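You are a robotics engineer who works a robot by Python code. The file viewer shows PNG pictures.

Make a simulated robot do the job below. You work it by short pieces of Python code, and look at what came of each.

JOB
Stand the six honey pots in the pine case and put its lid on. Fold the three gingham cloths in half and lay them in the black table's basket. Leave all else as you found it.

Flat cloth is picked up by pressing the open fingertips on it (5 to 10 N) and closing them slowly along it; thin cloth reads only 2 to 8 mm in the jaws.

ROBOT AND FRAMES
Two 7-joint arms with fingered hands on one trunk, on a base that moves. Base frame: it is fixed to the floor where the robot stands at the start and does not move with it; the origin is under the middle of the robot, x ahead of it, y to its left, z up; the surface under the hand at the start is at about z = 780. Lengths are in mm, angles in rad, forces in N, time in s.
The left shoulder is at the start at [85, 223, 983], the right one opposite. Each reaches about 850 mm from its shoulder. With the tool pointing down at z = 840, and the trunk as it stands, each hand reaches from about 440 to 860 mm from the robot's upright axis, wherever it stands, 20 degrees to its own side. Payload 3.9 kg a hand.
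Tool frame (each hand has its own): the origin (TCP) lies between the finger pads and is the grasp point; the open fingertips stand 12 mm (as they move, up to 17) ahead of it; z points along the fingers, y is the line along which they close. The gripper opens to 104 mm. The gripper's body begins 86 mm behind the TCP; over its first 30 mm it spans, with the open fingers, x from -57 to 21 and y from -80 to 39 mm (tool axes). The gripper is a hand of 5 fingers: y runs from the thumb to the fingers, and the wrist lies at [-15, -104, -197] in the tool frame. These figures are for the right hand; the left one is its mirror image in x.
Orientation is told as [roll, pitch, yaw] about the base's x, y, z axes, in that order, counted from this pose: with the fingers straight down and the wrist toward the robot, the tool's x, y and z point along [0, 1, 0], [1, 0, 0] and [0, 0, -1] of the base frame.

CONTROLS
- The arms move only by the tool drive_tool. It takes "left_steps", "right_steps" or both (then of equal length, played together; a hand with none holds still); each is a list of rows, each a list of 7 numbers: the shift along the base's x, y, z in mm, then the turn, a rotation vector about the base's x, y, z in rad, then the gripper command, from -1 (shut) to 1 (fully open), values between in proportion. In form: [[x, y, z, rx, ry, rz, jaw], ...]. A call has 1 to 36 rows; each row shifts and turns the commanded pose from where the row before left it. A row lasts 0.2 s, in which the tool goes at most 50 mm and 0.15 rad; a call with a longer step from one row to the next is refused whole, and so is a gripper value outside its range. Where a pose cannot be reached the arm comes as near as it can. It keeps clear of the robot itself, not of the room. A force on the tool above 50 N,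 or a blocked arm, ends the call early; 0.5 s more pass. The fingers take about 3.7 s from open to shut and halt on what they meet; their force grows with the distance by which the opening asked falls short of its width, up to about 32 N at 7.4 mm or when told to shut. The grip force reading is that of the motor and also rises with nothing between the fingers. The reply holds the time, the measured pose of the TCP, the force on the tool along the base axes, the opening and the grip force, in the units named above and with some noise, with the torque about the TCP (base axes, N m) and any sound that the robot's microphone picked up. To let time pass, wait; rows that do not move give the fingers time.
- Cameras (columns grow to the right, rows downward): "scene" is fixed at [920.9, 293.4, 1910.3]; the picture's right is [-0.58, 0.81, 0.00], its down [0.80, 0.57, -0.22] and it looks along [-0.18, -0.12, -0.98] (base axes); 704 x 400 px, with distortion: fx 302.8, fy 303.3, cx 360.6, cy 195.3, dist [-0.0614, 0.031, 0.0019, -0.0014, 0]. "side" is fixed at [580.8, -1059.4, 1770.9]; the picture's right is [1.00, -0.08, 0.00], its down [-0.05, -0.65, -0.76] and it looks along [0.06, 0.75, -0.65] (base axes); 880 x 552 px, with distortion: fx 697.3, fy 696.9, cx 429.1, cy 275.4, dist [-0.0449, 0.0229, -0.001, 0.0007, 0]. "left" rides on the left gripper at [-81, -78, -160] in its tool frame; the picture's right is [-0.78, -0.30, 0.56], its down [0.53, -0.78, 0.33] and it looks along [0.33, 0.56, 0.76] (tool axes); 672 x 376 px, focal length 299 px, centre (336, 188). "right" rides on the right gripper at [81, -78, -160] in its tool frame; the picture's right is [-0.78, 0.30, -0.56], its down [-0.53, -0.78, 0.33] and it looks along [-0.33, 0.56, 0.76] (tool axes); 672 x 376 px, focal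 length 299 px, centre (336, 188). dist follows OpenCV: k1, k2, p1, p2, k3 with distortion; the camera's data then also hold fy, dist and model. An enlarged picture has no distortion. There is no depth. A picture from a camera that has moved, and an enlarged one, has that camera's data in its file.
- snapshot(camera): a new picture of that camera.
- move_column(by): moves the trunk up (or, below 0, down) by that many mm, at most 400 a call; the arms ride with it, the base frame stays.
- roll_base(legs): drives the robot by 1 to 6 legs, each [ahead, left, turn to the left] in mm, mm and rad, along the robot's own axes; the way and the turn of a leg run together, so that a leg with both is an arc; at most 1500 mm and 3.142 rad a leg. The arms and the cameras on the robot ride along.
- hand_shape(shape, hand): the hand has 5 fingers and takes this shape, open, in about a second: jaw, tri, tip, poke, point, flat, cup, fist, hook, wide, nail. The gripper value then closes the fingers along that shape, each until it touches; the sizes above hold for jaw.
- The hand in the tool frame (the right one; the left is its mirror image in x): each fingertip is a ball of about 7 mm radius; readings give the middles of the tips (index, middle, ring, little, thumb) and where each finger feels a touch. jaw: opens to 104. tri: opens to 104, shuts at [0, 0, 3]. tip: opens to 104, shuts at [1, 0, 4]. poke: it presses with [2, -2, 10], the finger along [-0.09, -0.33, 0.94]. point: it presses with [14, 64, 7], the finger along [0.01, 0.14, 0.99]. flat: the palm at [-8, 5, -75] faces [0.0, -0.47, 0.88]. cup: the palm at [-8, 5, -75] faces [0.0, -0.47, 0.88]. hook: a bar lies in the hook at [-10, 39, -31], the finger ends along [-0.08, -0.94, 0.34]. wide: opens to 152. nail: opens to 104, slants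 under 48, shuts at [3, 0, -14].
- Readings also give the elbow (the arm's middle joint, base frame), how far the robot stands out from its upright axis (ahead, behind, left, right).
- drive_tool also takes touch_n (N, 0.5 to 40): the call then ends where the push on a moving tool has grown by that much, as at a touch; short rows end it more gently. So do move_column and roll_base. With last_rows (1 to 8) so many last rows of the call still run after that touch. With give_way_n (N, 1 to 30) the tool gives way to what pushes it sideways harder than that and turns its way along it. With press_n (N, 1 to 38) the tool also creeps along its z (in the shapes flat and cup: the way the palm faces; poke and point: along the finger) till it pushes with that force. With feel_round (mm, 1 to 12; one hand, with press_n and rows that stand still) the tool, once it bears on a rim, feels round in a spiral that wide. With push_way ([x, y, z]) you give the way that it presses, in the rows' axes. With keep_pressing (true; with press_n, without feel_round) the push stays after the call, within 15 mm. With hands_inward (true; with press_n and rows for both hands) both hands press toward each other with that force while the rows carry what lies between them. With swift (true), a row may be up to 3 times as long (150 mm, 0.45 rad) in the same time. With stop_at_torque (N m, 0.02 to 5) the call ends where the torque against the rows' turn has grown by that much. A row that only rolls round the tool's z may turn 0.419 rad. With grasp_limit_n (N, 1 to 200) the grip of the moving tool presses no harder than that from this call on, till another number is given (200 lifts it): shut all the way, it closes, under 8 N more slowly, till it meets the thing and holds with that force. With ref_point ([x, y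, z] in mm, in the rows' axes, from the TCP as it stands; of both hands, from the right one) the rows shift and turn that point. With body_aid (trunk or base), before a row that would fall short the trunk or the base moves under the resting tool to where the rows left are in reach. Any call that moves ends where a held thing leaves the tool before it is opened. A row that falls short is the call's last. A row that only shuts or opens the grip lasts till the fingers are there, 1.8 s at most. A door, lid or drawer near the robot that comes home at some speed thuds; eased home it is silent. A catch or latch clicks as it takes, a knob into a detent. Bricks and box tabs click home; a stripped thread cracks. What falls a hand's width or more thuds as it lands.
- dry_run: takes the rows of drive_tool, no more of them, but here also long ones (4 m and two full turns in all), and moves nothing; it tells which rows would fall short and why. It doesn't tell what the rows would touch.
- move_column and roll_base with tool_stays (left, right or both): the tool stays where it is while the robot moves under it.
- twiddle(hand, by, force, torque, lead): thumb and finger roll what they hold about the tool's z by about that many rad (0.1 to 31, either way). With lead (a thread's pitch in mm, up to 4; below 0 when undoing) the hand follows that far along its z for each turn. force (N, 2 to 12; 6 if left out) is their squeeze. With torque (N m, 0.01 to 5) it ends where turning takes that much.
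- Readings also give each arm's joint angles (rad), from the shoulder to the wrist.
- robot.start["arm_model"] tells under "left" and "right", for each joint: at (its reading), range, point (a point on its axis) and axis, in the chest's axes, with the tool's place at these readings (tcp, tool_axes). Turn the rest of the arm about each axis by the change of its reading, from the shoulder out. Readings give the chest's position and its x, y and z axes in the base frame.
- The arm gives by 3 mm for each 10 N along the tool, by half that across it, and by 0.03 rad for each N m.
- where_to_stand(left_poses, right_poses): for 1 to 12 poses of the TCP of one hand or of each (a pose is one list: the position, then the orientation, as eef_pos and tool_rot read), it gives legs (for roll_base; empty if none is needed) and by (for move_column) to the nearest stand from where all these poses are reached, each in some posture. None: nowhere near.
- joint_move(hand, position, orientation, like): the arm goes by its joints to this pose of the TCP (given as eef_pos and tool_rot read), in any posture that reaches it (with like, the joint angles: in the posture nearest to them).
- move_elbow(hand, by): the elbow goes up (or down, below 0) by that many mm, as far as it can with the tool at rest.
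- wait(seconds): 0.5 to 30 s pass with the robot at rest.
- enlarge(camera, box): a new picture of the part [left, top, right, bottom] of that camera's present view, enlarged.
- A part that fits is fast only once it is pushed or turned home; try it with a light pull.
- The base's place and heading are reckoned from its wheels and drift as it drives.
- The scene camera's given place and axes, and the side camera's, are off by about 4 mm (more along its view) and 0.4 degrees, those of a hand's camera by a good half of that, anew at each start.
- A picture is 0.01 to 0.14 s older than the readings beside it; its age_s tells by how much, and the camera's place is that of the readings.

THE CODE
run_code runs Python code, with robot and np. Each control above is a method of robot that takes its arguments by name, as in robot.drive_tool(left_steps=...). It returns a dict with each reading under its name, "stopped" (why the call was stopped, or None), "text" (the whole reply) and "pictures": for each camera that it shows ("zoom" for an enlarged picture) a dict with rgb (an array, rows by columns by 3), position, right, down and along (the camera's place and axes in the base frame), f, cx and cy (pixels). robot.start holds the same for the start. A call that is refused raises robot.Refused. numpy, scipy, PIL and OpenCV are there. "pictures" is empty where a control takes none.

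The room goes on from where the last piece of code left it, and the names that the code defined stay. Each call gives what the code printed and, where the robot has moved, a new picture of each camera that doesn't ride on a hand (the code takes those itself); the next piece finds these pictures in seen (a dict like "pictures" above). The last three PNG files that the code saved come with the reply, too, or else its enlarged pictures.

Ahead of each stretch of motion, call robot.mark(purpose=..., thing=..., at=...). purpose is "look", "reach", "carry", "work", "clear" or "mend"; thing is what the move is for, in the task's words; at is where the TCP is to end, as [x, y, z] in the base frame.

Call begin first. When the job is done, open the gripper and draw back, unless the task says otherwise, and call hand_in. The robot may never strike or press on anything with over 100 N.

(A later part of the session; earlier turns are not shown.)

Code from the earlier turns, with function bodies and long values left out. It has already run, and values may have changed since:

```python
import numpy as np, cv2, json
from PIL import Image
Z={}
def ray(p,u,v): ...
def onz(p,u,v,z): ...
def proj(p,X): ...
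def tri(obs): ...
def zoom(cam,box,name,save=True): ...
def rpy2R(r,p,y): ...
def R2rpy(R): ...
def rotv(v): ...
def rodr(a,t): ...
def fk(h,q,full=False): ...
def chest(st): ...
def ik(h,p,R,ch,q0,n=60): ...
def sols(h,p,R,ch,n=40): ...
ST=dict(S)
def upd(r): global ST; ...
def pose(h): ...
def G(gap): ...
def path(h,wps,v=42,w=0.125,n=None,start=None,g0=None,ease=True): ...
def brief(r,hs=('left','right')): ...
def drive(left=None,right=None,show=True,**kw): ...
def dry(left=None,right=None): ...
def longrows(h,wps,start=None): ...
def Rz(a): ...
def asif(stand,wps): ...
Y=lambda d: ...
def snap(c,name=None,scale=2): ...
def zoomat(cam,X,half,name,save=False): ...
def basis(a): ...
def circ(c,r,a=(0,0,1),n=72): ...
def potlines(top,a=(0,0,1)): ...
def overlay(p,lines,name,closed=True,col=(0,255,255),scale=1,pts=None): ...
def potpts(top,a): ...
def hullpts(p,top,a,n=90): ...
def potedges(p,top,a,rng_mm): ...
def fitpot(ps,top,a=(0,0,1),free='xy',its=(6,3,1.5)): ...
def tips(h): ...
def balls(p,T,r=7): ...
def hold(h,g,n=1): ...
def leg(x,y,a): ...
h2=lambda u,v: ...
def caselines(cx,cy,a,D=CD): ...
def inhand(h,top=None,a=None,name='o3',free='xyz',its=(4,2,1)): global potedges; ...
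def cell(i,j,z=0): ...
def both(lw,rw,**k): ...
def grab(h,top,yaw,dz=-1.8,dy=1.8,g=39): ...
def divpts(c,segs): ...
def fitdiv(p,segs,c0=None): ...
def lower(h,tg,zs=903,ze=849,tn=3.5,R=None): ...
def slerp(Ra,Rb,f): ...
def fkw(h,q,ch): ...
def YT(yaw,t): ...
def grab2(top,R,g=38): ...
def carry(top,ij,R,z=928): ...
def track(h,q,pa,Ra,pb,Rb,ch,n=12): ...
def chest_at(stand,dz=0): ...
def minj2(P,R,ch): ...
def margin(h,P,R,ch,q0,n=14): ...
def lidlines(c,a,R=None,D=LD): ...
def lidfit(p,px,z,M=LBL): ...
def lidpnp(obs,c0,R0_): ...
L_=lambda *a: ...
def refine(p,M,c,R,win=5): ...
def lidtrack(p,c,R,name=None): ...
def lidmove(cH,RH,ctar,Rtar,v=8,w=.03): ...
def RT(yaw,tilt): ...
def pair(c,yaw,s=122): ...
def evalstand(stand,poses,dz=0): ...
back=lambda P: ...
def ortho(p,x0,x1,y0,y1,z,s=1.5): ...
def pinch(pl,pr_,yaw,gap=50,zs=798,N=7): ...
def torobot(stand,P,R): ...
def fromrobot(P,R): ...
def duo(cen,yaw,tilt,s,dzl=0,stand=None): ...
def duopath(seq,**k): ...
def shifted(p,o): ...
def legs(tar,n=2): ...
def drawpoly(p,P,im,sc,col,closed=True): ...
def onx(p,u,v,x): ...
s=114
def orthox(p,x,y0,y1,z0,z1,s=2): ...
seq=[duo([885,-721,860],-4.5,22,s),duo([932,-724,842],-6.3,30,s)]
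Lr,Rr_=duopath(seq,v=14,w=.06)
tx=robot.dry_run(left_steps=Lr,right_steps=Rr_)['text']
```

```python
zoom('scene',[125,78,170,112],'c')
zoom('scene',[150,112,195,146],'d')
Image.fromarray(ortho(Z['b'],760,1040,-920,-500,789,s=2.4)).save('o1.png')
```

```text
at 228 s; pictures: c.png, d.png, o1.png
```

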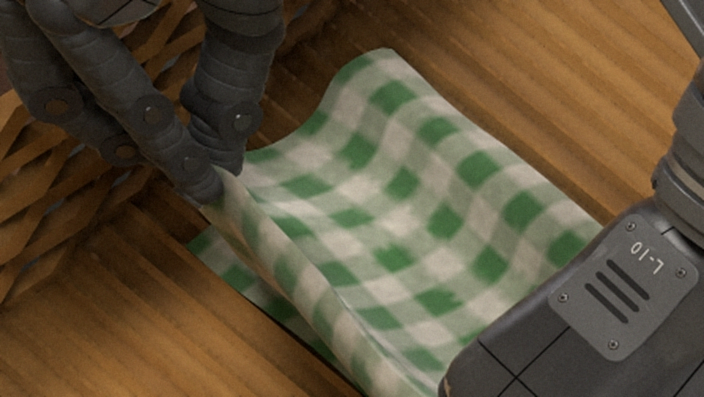

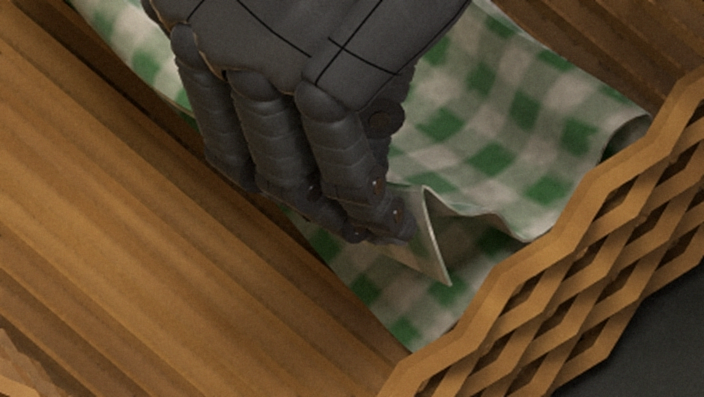

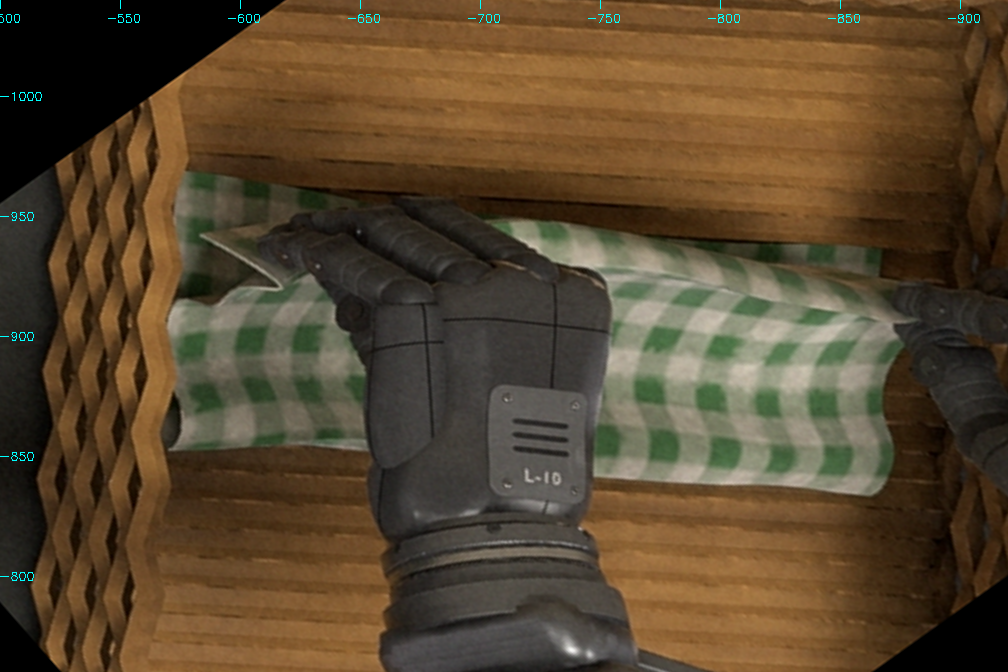

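```python
seq=[duo([913,-722,834],-6.3,30,s),duo([894,-720,812],-6.3,27,s)]
Lr,Rr_=duopath(seq,v=9,w=.06);tx=robot.dry_run(left_steps=Lr,right_steps=Rr_)['text'];print(len(Lr),tx[:400])
if 'every row' in tx:
    drive(Lr,Rr_);print(ST['left_fingertips'],ST['right_fingertips'])
    snap('left','lh');snap('right','rh');zoom('scene',[100,70,200,150],'b')
    Image.fromarray(ortho(Z['b'],760,1040,-920,-500,789,s=2.4)).save('o1.png')
```

```text
8 every row is in reach
left fingertips at the last pose, as now bent (base frame): [[909.0, -613.0, 809.0], [908.0, -596.0, 808.0], [909.0, -579.0, 811.0], [908.0, -565.0, 824.0], [896.0, -608.0, 804.0]]
right fingertips at the last pose, as now bent (base frame): [[887.0, -827.0, 809.0], [884.0, -846.0, 809.0], [879.0, -861.0, 812.0], [873.0, -876.0, 823.0], [878.0, -834.0, 806.0]]
t 229.9 stopped: None
left [906.6, -606.5, 811.6] [0.0, -0.468, -0.108] F [0.1, -0.4, 0.3] M [0.01, 0.05, 0.01] gap 0.0 grip 31.9 q [-0.799, 2.346, 0.747, 2.046, 0.476, -1.237, 2.023]
right [881.4, -833.1, 811.5] [0.002, -0.475, -0.11] F [-0.2, 0.2, 1.1] M [0.02, 0.08, 0.03] gap 0.0 grip 31.6 q [1.805, 0.241, -1.693, 1.429, -2.667, 0.838, -1.805]
  > left joints allow a turn about the tool's z of: [3.316, -1.222]
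  > right joints allow a turn about the tool's z of: [1.745, -0.524]
[[-5.9, 0.7, 3.6], [10.7, -1.2, 2.9], [28.3, -1.1, -0.3], [41.5, 2.0, -12.4], [-1.5, -14.0, 2.3]] [[7.5, 3.4, 3.7], [-11.7, 1.1, 4.1], [-28.5, -0.2, 0.0], [-43.3, 2.2, -12.0], [-1.6, -5.6, 2.8]]
at 230 s; pictures: scene, side, rh.png, b.png, o1.png
```

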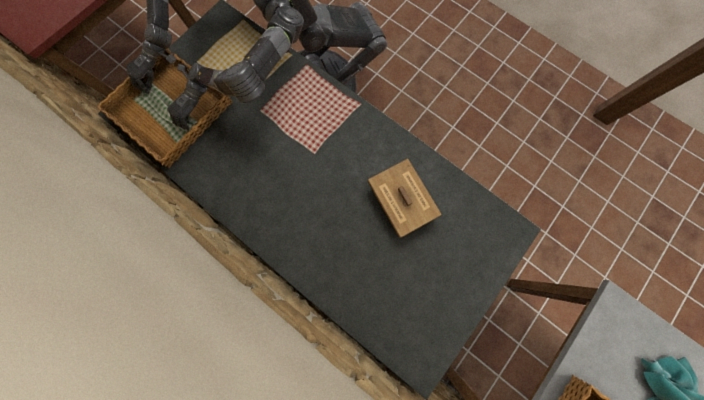

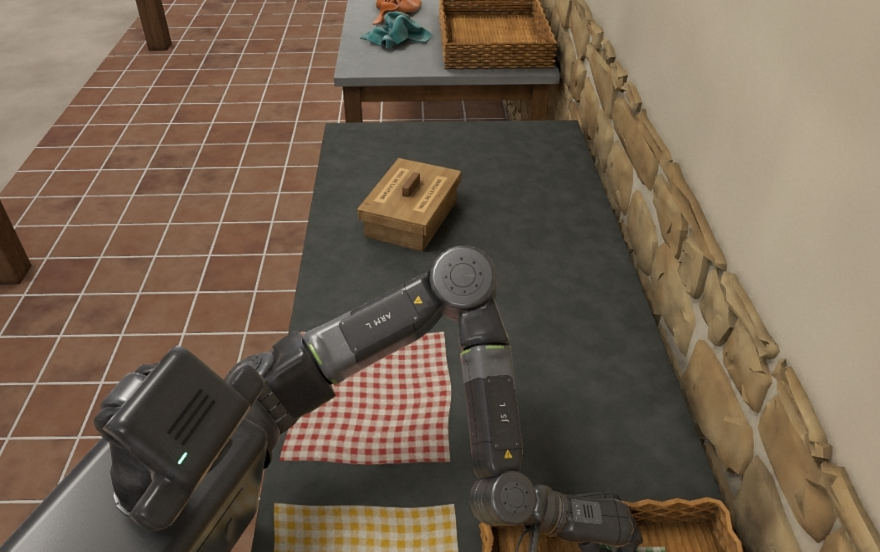

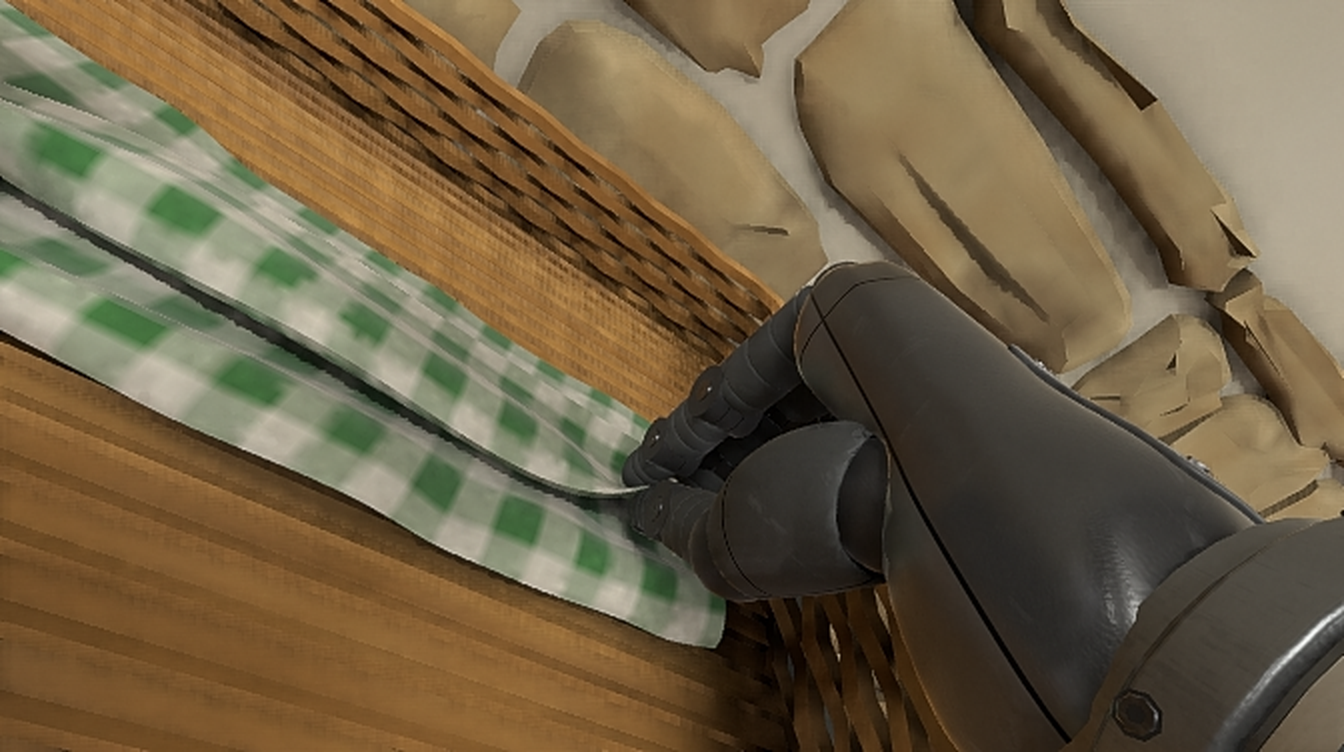

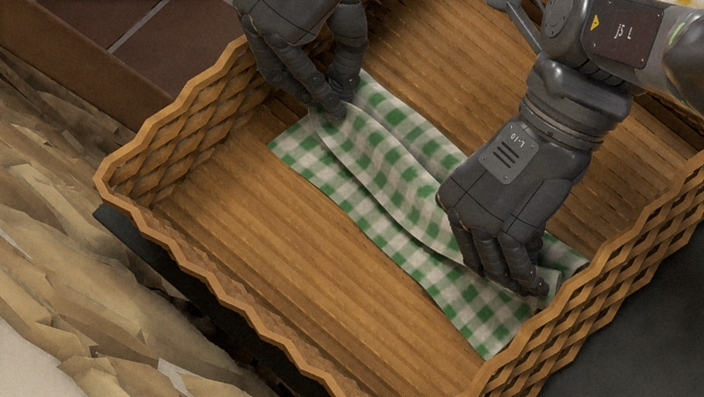

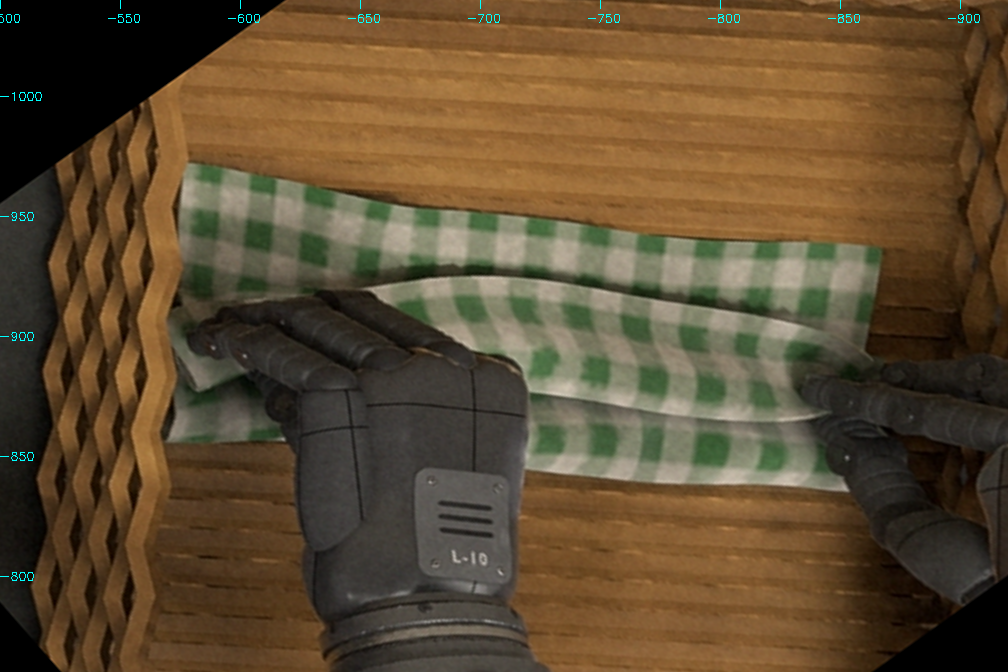

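```python
yw=-6.0
robot.mark(purpose='mend',thing='green gingham cloth',at=[893,-720,815])
seq=[duo([872,-718,858],yw,27,s),duo([832,-715,894],yw,25,s),duo([800,-712,880],yw,24,s),duo([818,-713,856],yw,26,s),duo([862,-717,840],yw,30,s)]
Lr,Rr_=duopath(seq,v=14,w=.06);tx=robot.dry_run(left_steps=Lr,right_steps=Rr_)['text'];print(len(Lr),tx[:400])
if 'every row' in tx:
    drive(Lr,Rr_);print(ST['left_fingertips'],ST['right_fingertips'])
    snap('left','lh');snap('right','rh');zoom('scene',[100,60,210,150],'b')
    Image.fromarray(ortho(Z['b'],760,1040,-920,-500,789,s=2.4)).save('o1.png')
```

```text
18 every row is in reach
left fingertips at the last pose, as now bent (base frame): [[877.0, -610.0, 837.0], [876.0, -593.0, 837.0], [877.0, -576.0, 840.0], [875.0, -562.0, 852.0], [864.0, -605.0, 832.0]]
right fingertips at the last pose, as now bent (base frame): [[856.0, -824.0, 838.0], [853.0, -843.0, 838.0], [848.0, -858.0, 840.0], [842.0, -873.0, 852.0], [847.0, -831.0, 835.0]]
t 234.2 stopped: None
left [874.5, -603.5, 840.1] [0.0, -0.522, -0.108] F [-0.4, -0.1, -0.2] M [-0.03, -0.04, 0.0] gap 0.0 grip 32.0 q [-0.719, 2.339, 0.735, 2.189, 0.471, -1.356, 2.063]
right [849.9, -830.7, 840.1] [0.0, -0.515, -0.103] F [-0.2, 0.1, 0.6] M [0.02, 0.06, 0.03] gap 0.0 grip 32.3 q [1.85, 0.328, -1.688, 1.618, -2.707, 0.922, -1.745]
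  > left joints allow a turn about the tool's z of: [4.014, -1.396]
  > right joints allow a turn about the tool's z of: [2.269, -0.873]
[[-5.9, 0.7, 3.6], [10.7, -1.2, 2.9], [28.3, -1.1, -0.3], [41.5, 2.0, -12.4], [-1.5, -14.0, 2.3]] [[7.5, 3.4, 3.7], [-11.7, 1.1, 4.1], [-28.5, -0.2, 0.0], [-43.3, 2.2, -12.0], [-1.6, -5.6, 2.8]]
at 235 s; pictures: scene, side, rh.png, b.png, o1.png
```

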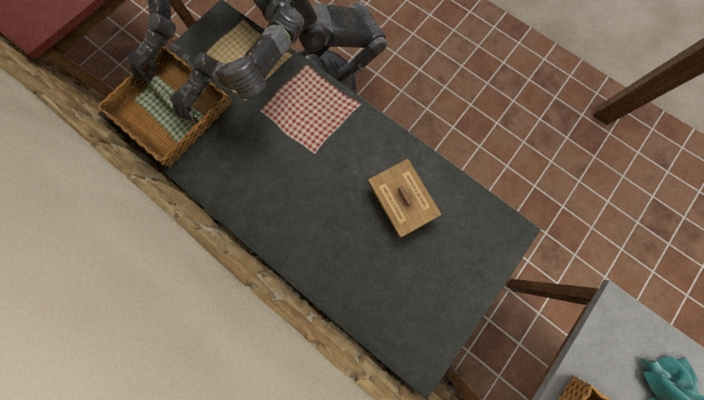

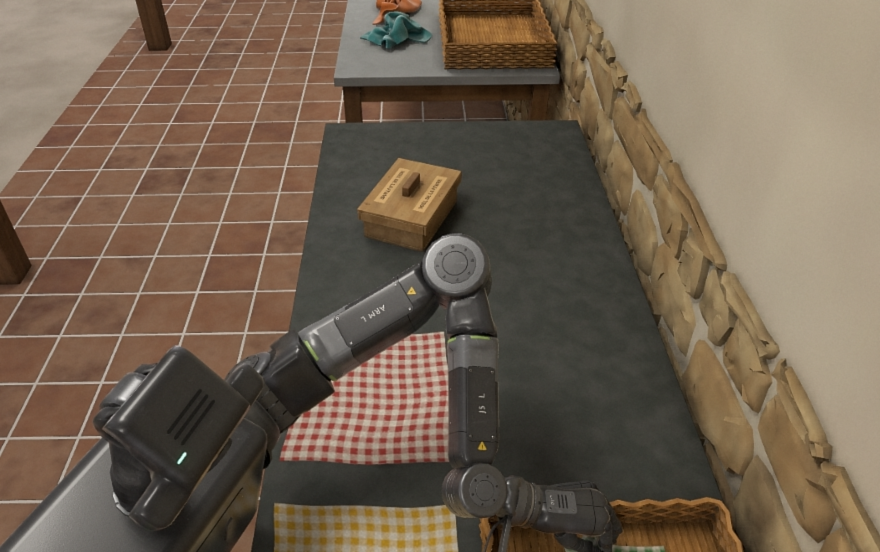

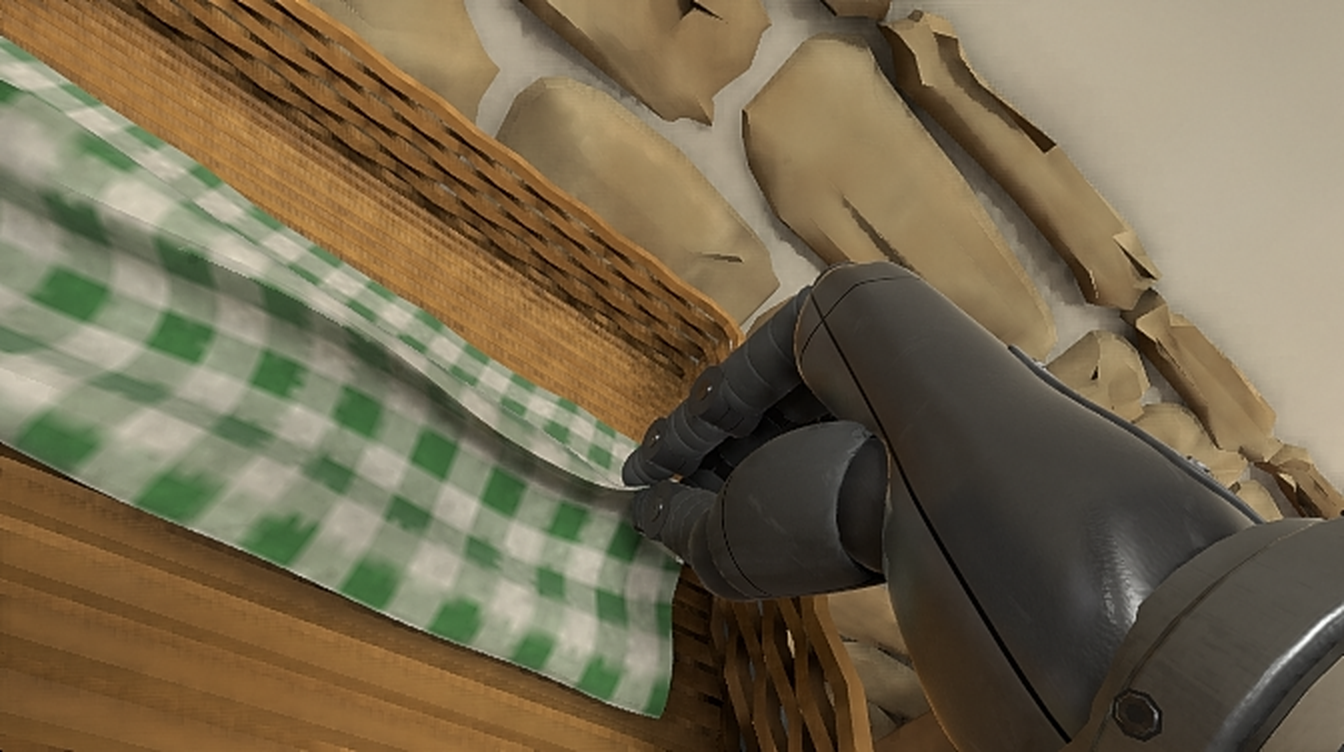

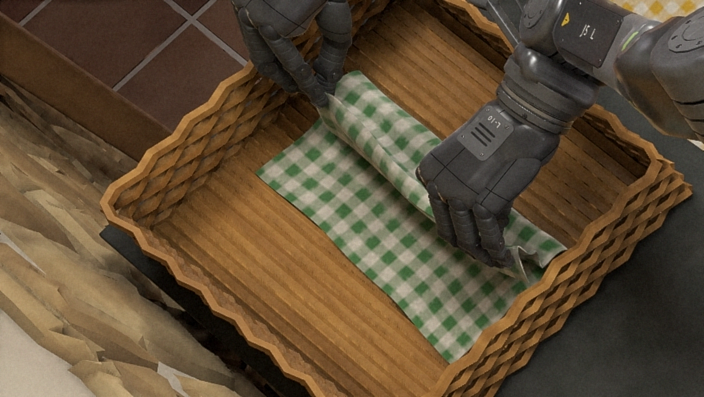

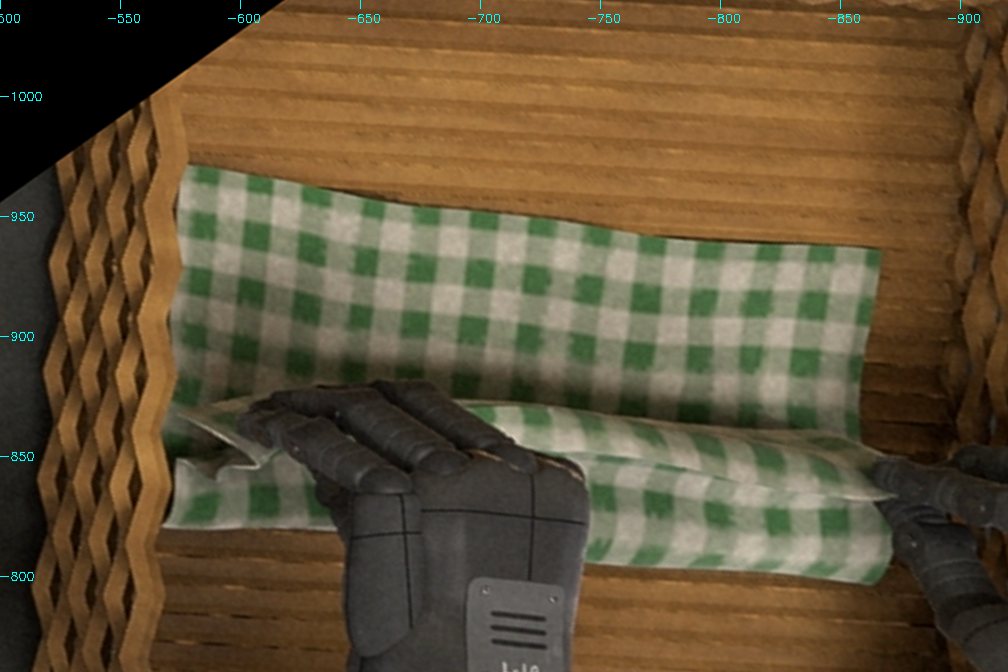

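```python
R=RT(-8,32)
Lr,Rr_=both([([903,-607.5,840],R),([902,-607.5,818],R)],[([858,-831.5,840],R),([857,-831.5,818],R)],v=9,w=.05)
tx=robot.dry_run(left_steps=Lr,right_steps=Rr_)['text'];print(len(Lr),tx[:400])
if 'every row' in tx:
    robot.mark(purpose='work',thing='green gingham cloth',at=[900,-722,812])
    drive(Lr,Rr_)
    snap('left','lh');snap('right','rh');zoom('scene',[100,60,210,150],'b')
    Image.fromarray(ortho(Z['b'],760,1040,-920,-500,789,s=2.4)).save('o1.png')
```

```text
8 every row is in reach
left fingertips at the last pose, as now bent (base frame): [[904.0, -615.0, 815.0], [903.0, -597.0, 815.0], [905.0, -580.0, 818.0], [903.0, -566.0, 830.0], [892.0, -609.0, 810.0]]
right fingertips at the last pose, as now bent (base frame): [[863.0, -825.0, 816.0], [860.0, -844.0, 816.0], [854.0, -859.0, 818.0], [847.0, -873.0, 829.0], [854.0, -832.0, 812.0]]
t 237.4 stopped: None
left [901.7, -608.1, 818.3] [0.0, -0.558, -0.134] F [-0.4, -0.2, 0.3] M [0.0, 0.01, 0.02] gap 0.0 grip 32.0 q [-0.801, 2.349, 0.714, 2.096, 0.351, -1.295, 2.093]
right [857.1, -831.3, 818.3] [0.002, -0.562, -0.143] F [-0.1, 0.5, 0.6] M [-0.01, 0.04, -0.01] gap 0.0 grip 31.8 q [1.78, 0.304, -1.691, 1.593, -2.852, 0.948, -1.66]
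  > left joints allow a turn about the tool's z of: [3.665, -1.396]
  > right joints allow a turn about the tool's z of: [2.269, -1.571]
at 237 s; pictures: scene, side, rh.png, b.png, o1.png
```

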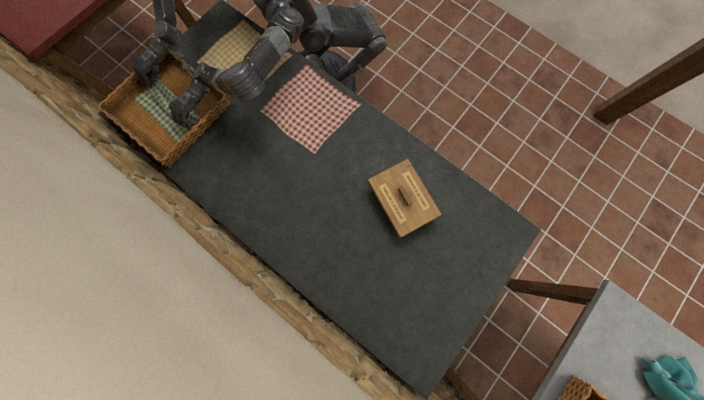

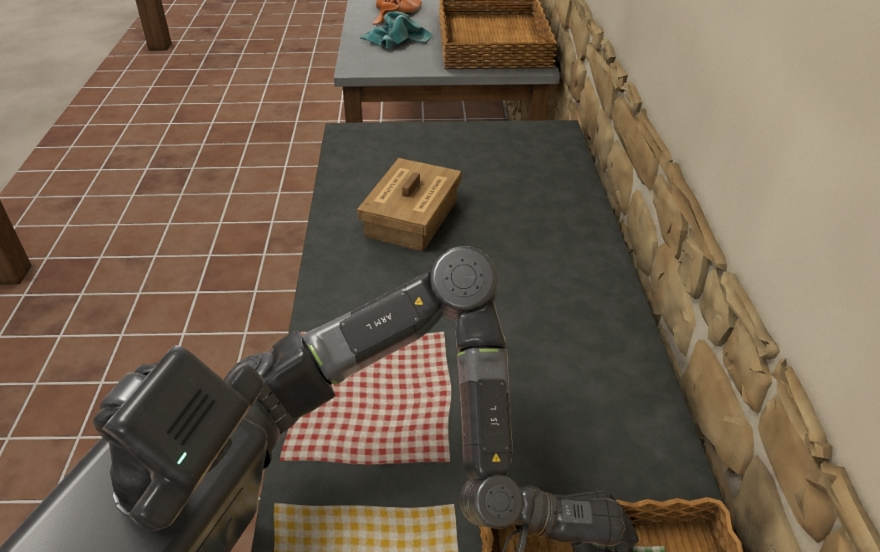

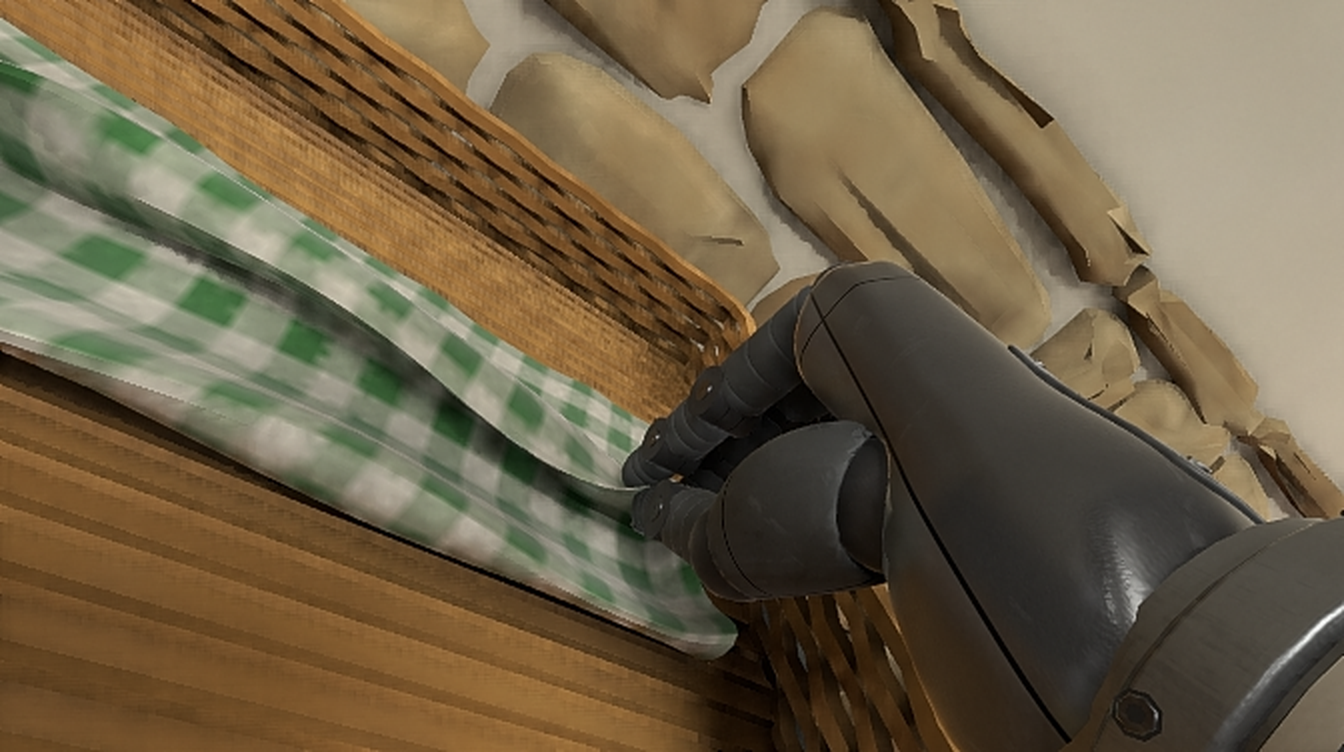

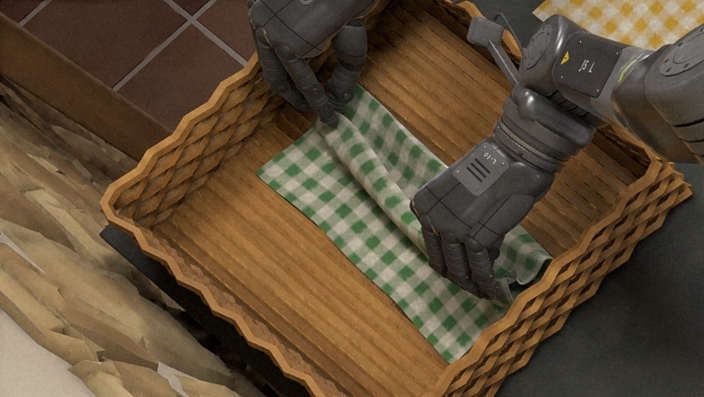

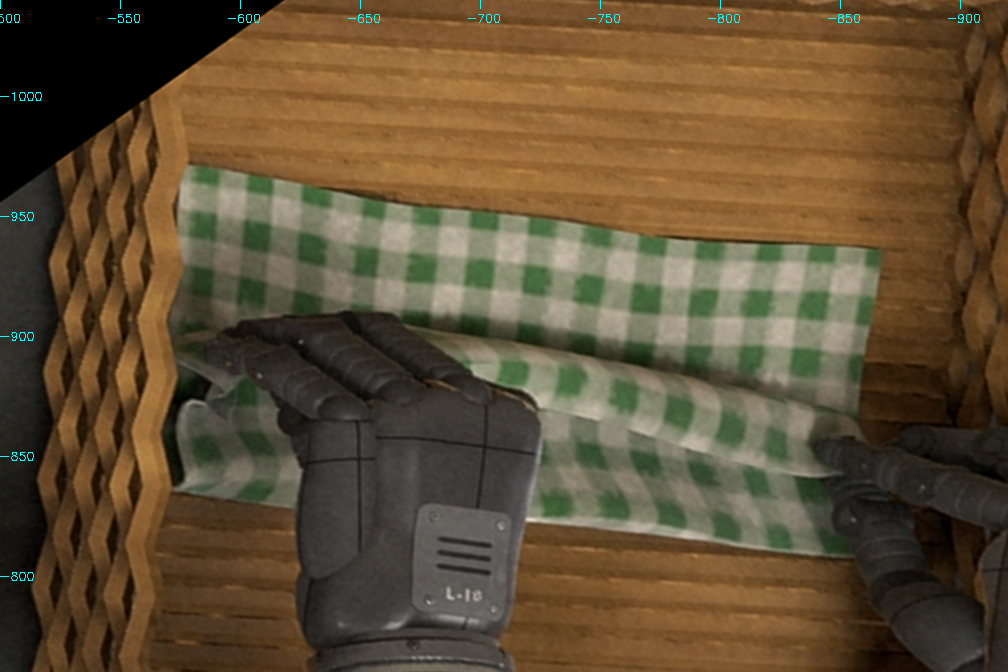

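```python
zoom('scene',[138,78,178,108],'c')
zoom('scene',[158,108,198,138],'d')
Image.fromarray(Z['lh']['rgb']).resize((1344,752),Image.LANCZOS).save('e.png')
```

```text
at 237 s; pictures: c.png, d.png, e.png
```

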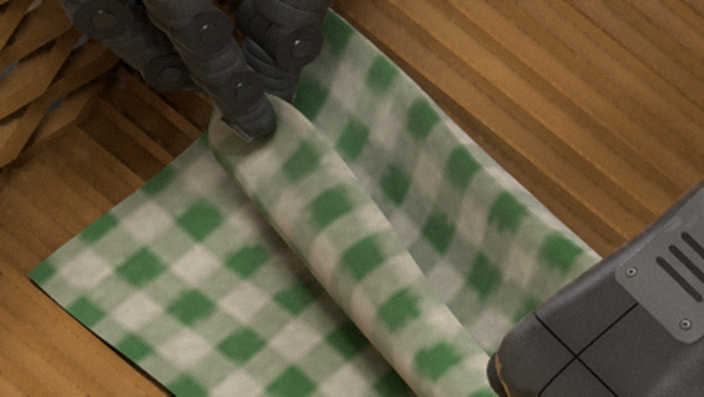

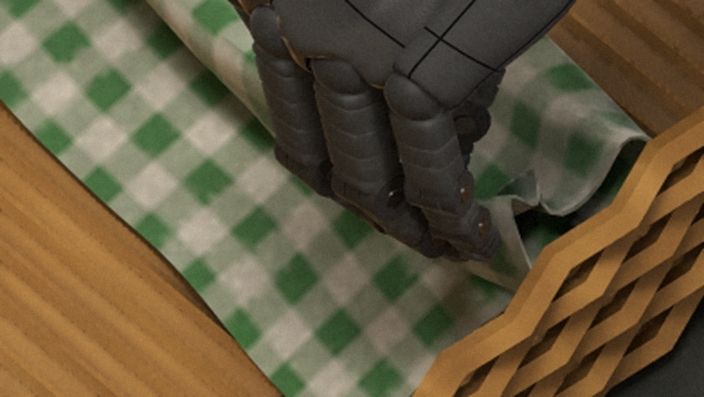

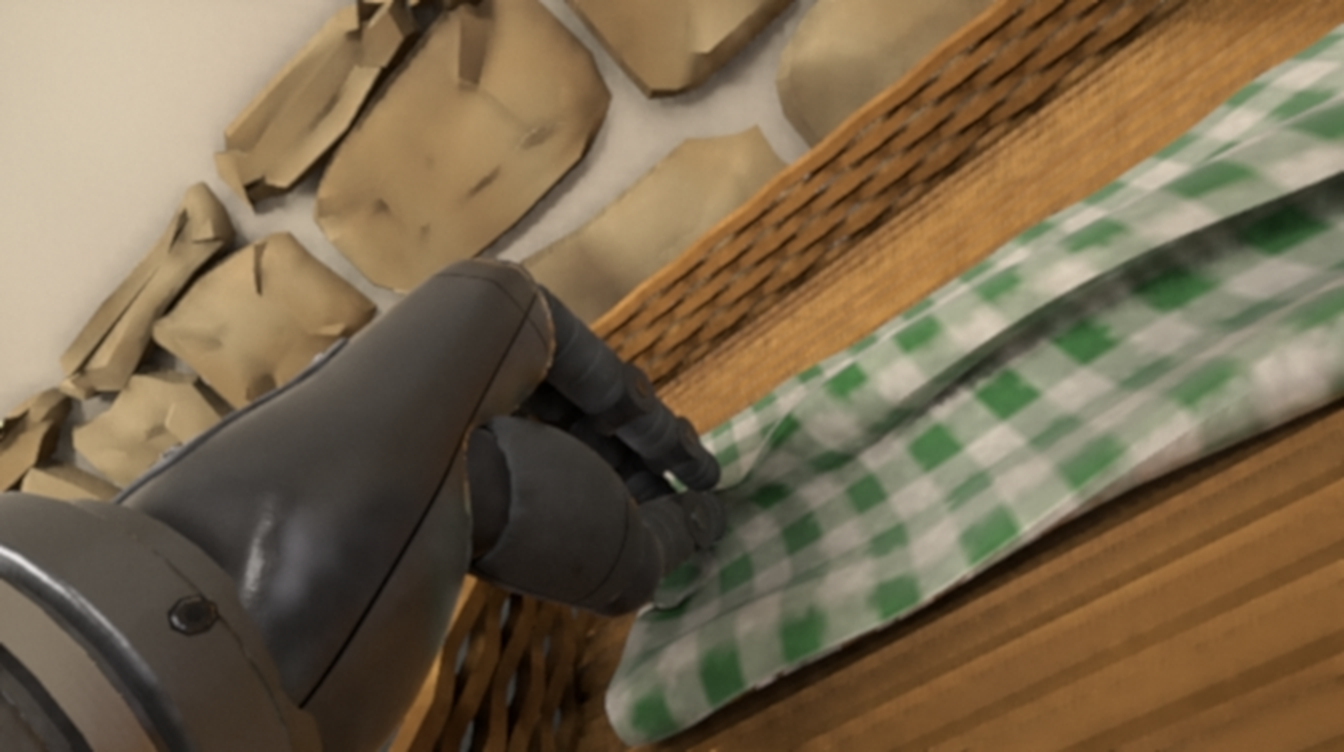

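```python
R=RT(-7,0);R1=RT(-7.5,16)
Lr,Rr_=both([([898,-607.5,812],R1),([895,-607,805],R)],[([854,-831.5,812],R1),([851,-831,804],R)],v=9,w=.09)
tx=robot.dry_run(left_steps=Lr,right_steps=Rr_)['text'];print(len(Lr),tx[:400])
if 'every row' in tx:
    drive(Lr,Rr_)
    snap('left','lh');snap('right','rh');zoom('scene',[100,60,210,150],'b',False)
    Image.fromarray(ortho(Z['b'],760,1040,-920,-500,789,s=2.4)).save('o1.png')
```

```text
9 every row is in reach
left fingertips at the last pose, as now bent (base frame): [[897.0, -613.0, 801.0], [895.0, -596.0, 802.0], [898.0, -579.0, 805.0], [903.0, -566.0, 817.0], [882.0, -607.0, 803.0]]
right fingertips at the last pose, as now bent (base frame): [[855.0, -824.0, 800.0], [852.0, -843.0, 800.0], [848.0, -859.0, 804.0], [848.0, -874.0, 816.0], [845.0, -831.0, 801.0]]
t 239.6 stopped: None
left [894.6, -606.9, 805.8] [-0.007, -0.002, -0.131] F [0.5, -0.9, 0.3] M [-0.04, 0.07, -0.01] gap 0.0 grip 32.1 q [-0.691, 2.382, 0.752, 1.808, 1.216, -0.97, 1.51]
right [851.1, -830.7, 804.2] [-0.002, -0.007, -0.124] F [0.3, 0.6, 1.9] M [0.06, -0.05, 0.04] gap 0.0 grip 32.4 q [1.918, 0.127, -1.679, 1.178, -1.925, 1.028, -2.311]
  > left joints allow a turn about the tool's z of: [2.269, -1.047]
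  > right joints allow a turn about the tool's z of: [1.222, -0.349]
at 240 s; pictures: scene, side, lh.png, rh.png, o1.png
```

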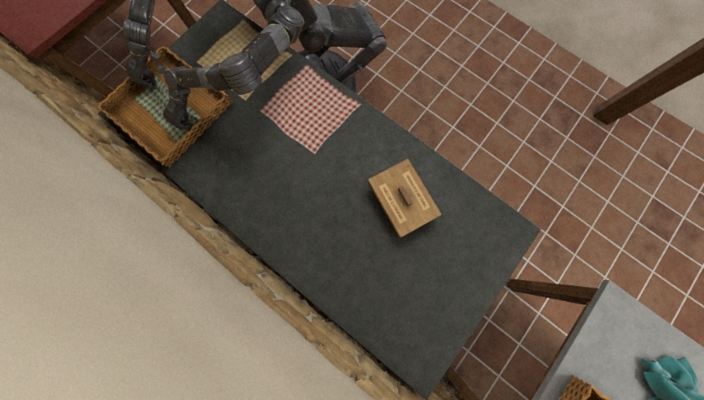

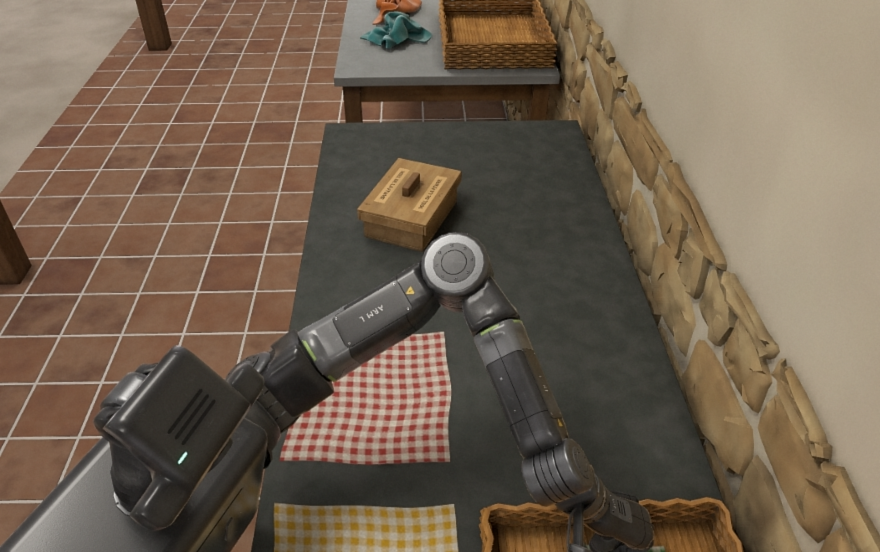

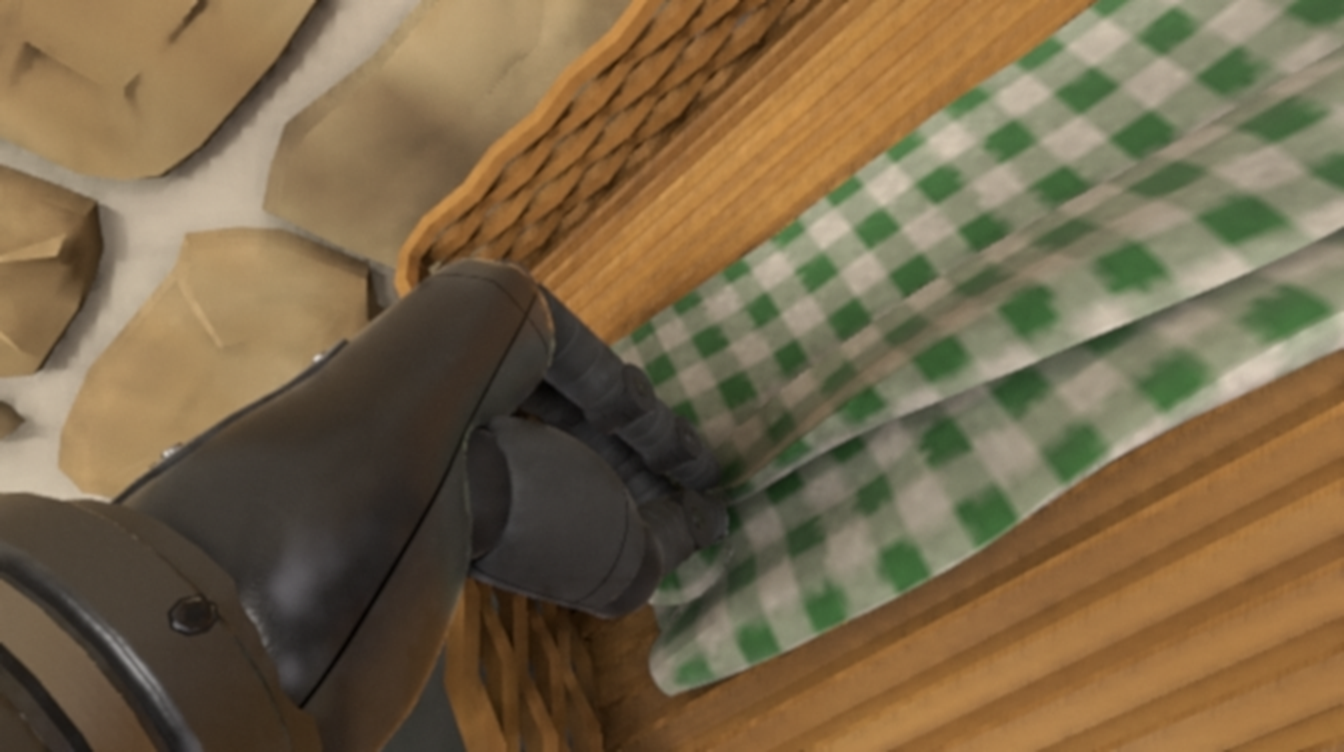

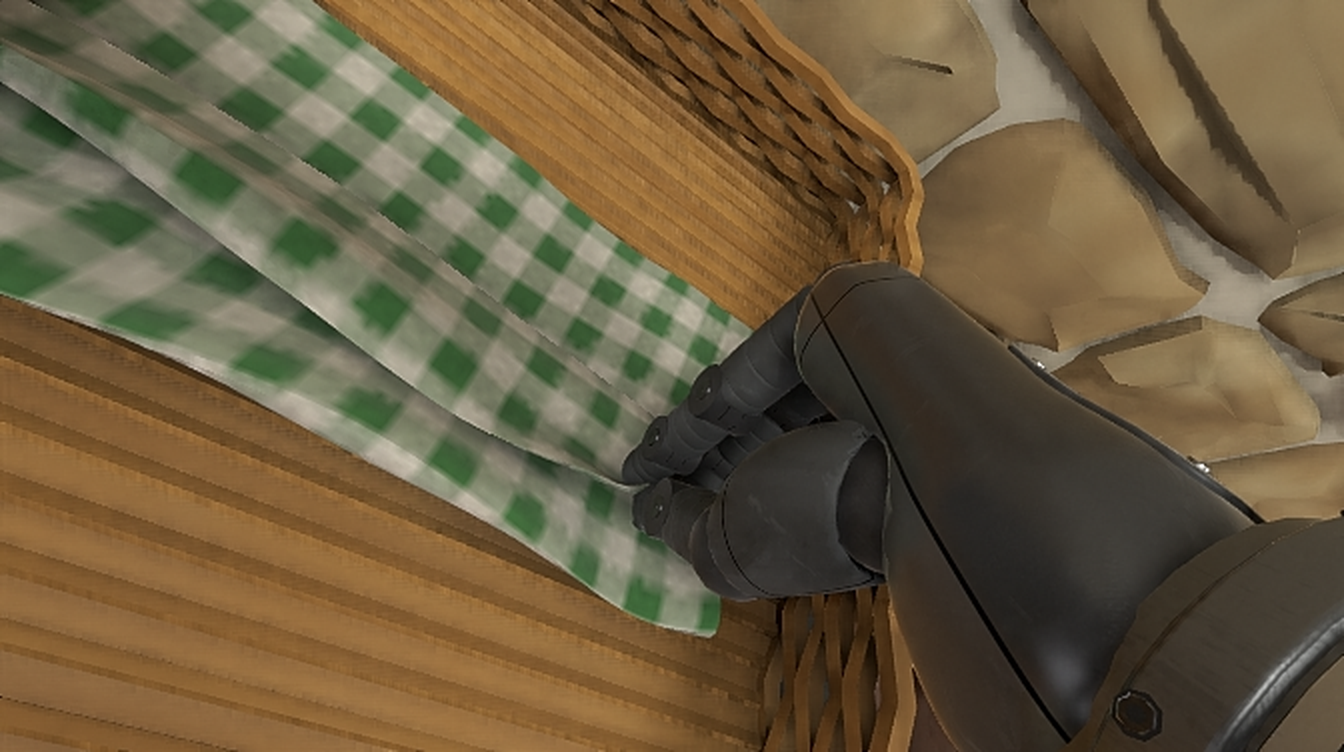

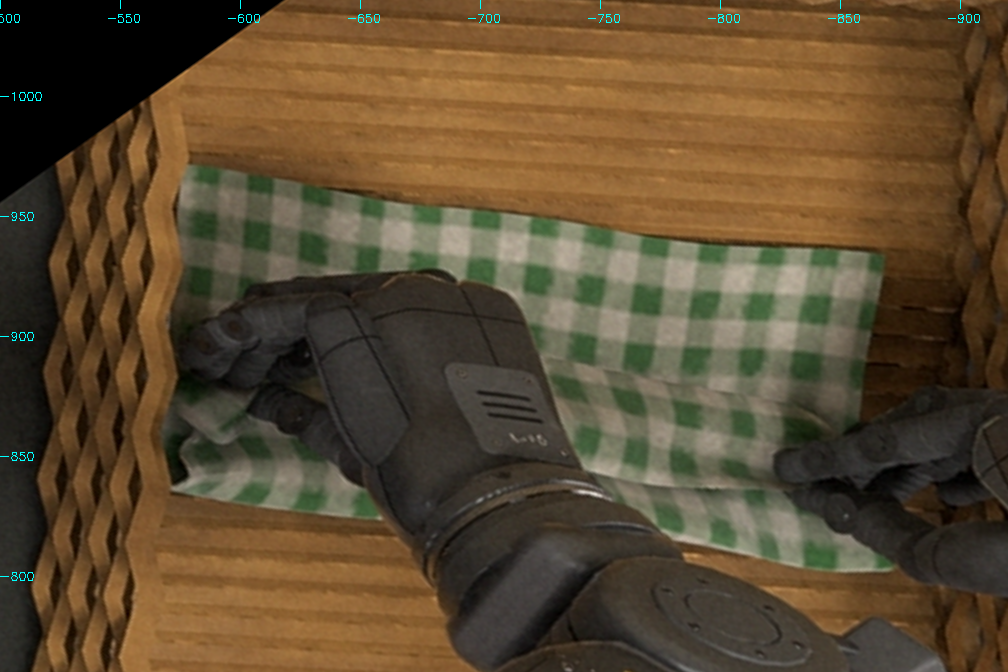

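```python
e=np.array([np.cos(np.radians(-6)),np.sin(np.radians(-6))])
rows=hold('',-1,3)+[[*(e*3.8),0,0,0,0,G(50)]]*10
drive(rows,rows,press_n=3)
print(tips('left').round(),tips('right').round())
snap('left','lh');snap('right','rh');zoom('scene',[100,60,210,150],'b',False)
Image.fromarray(ortho(Z['b'],760,1040,-920,-500,789,s=2.4)).save('o1.png')
```

```text
t 242.7 stopped: None
left [932.6, -611.3, 801.7] [-0.007, 0.0, -0.131] F [-0.7, 0.6, 3.0] M [0.02, 0.14, -0.01] gap 50.8 grip 0.0 q [-0.75, 2.426, 0.761, 1.642, 1.281, -0.909, 1.398]
right [889.4, -834.9, 800.1] [-0.003, -0.003, -0.124] F [-0.4, -0.1, 1.0] M [0.01, 0.02, 0.02] gap 50.2 grip 0.0 q [1.883, -0.002, -1.653, 0.895, -1.862, 0.991, -2.485]
  > left joints allow a turn about the tool's z of: [1.92, -0.873]
  > right joints allow a turn about the tool's z of: [0.873, -0.175]
[[ 964. -621.  798.]
 [ 966. -604.  797.]
 [ 968. -588.  801.]
 [ 973. -573.  814.]
 [ 898. -607.  799.]] [[ 922. -833.  796.]
 [ 920. -850.  796.]
 [ 919. -867.  799.]
 [ 917. -882.  812.]
 [ 857. -831.  797.]]
at 243 s; pictures: scene, side, lh.png, rh.png, o1.png
```

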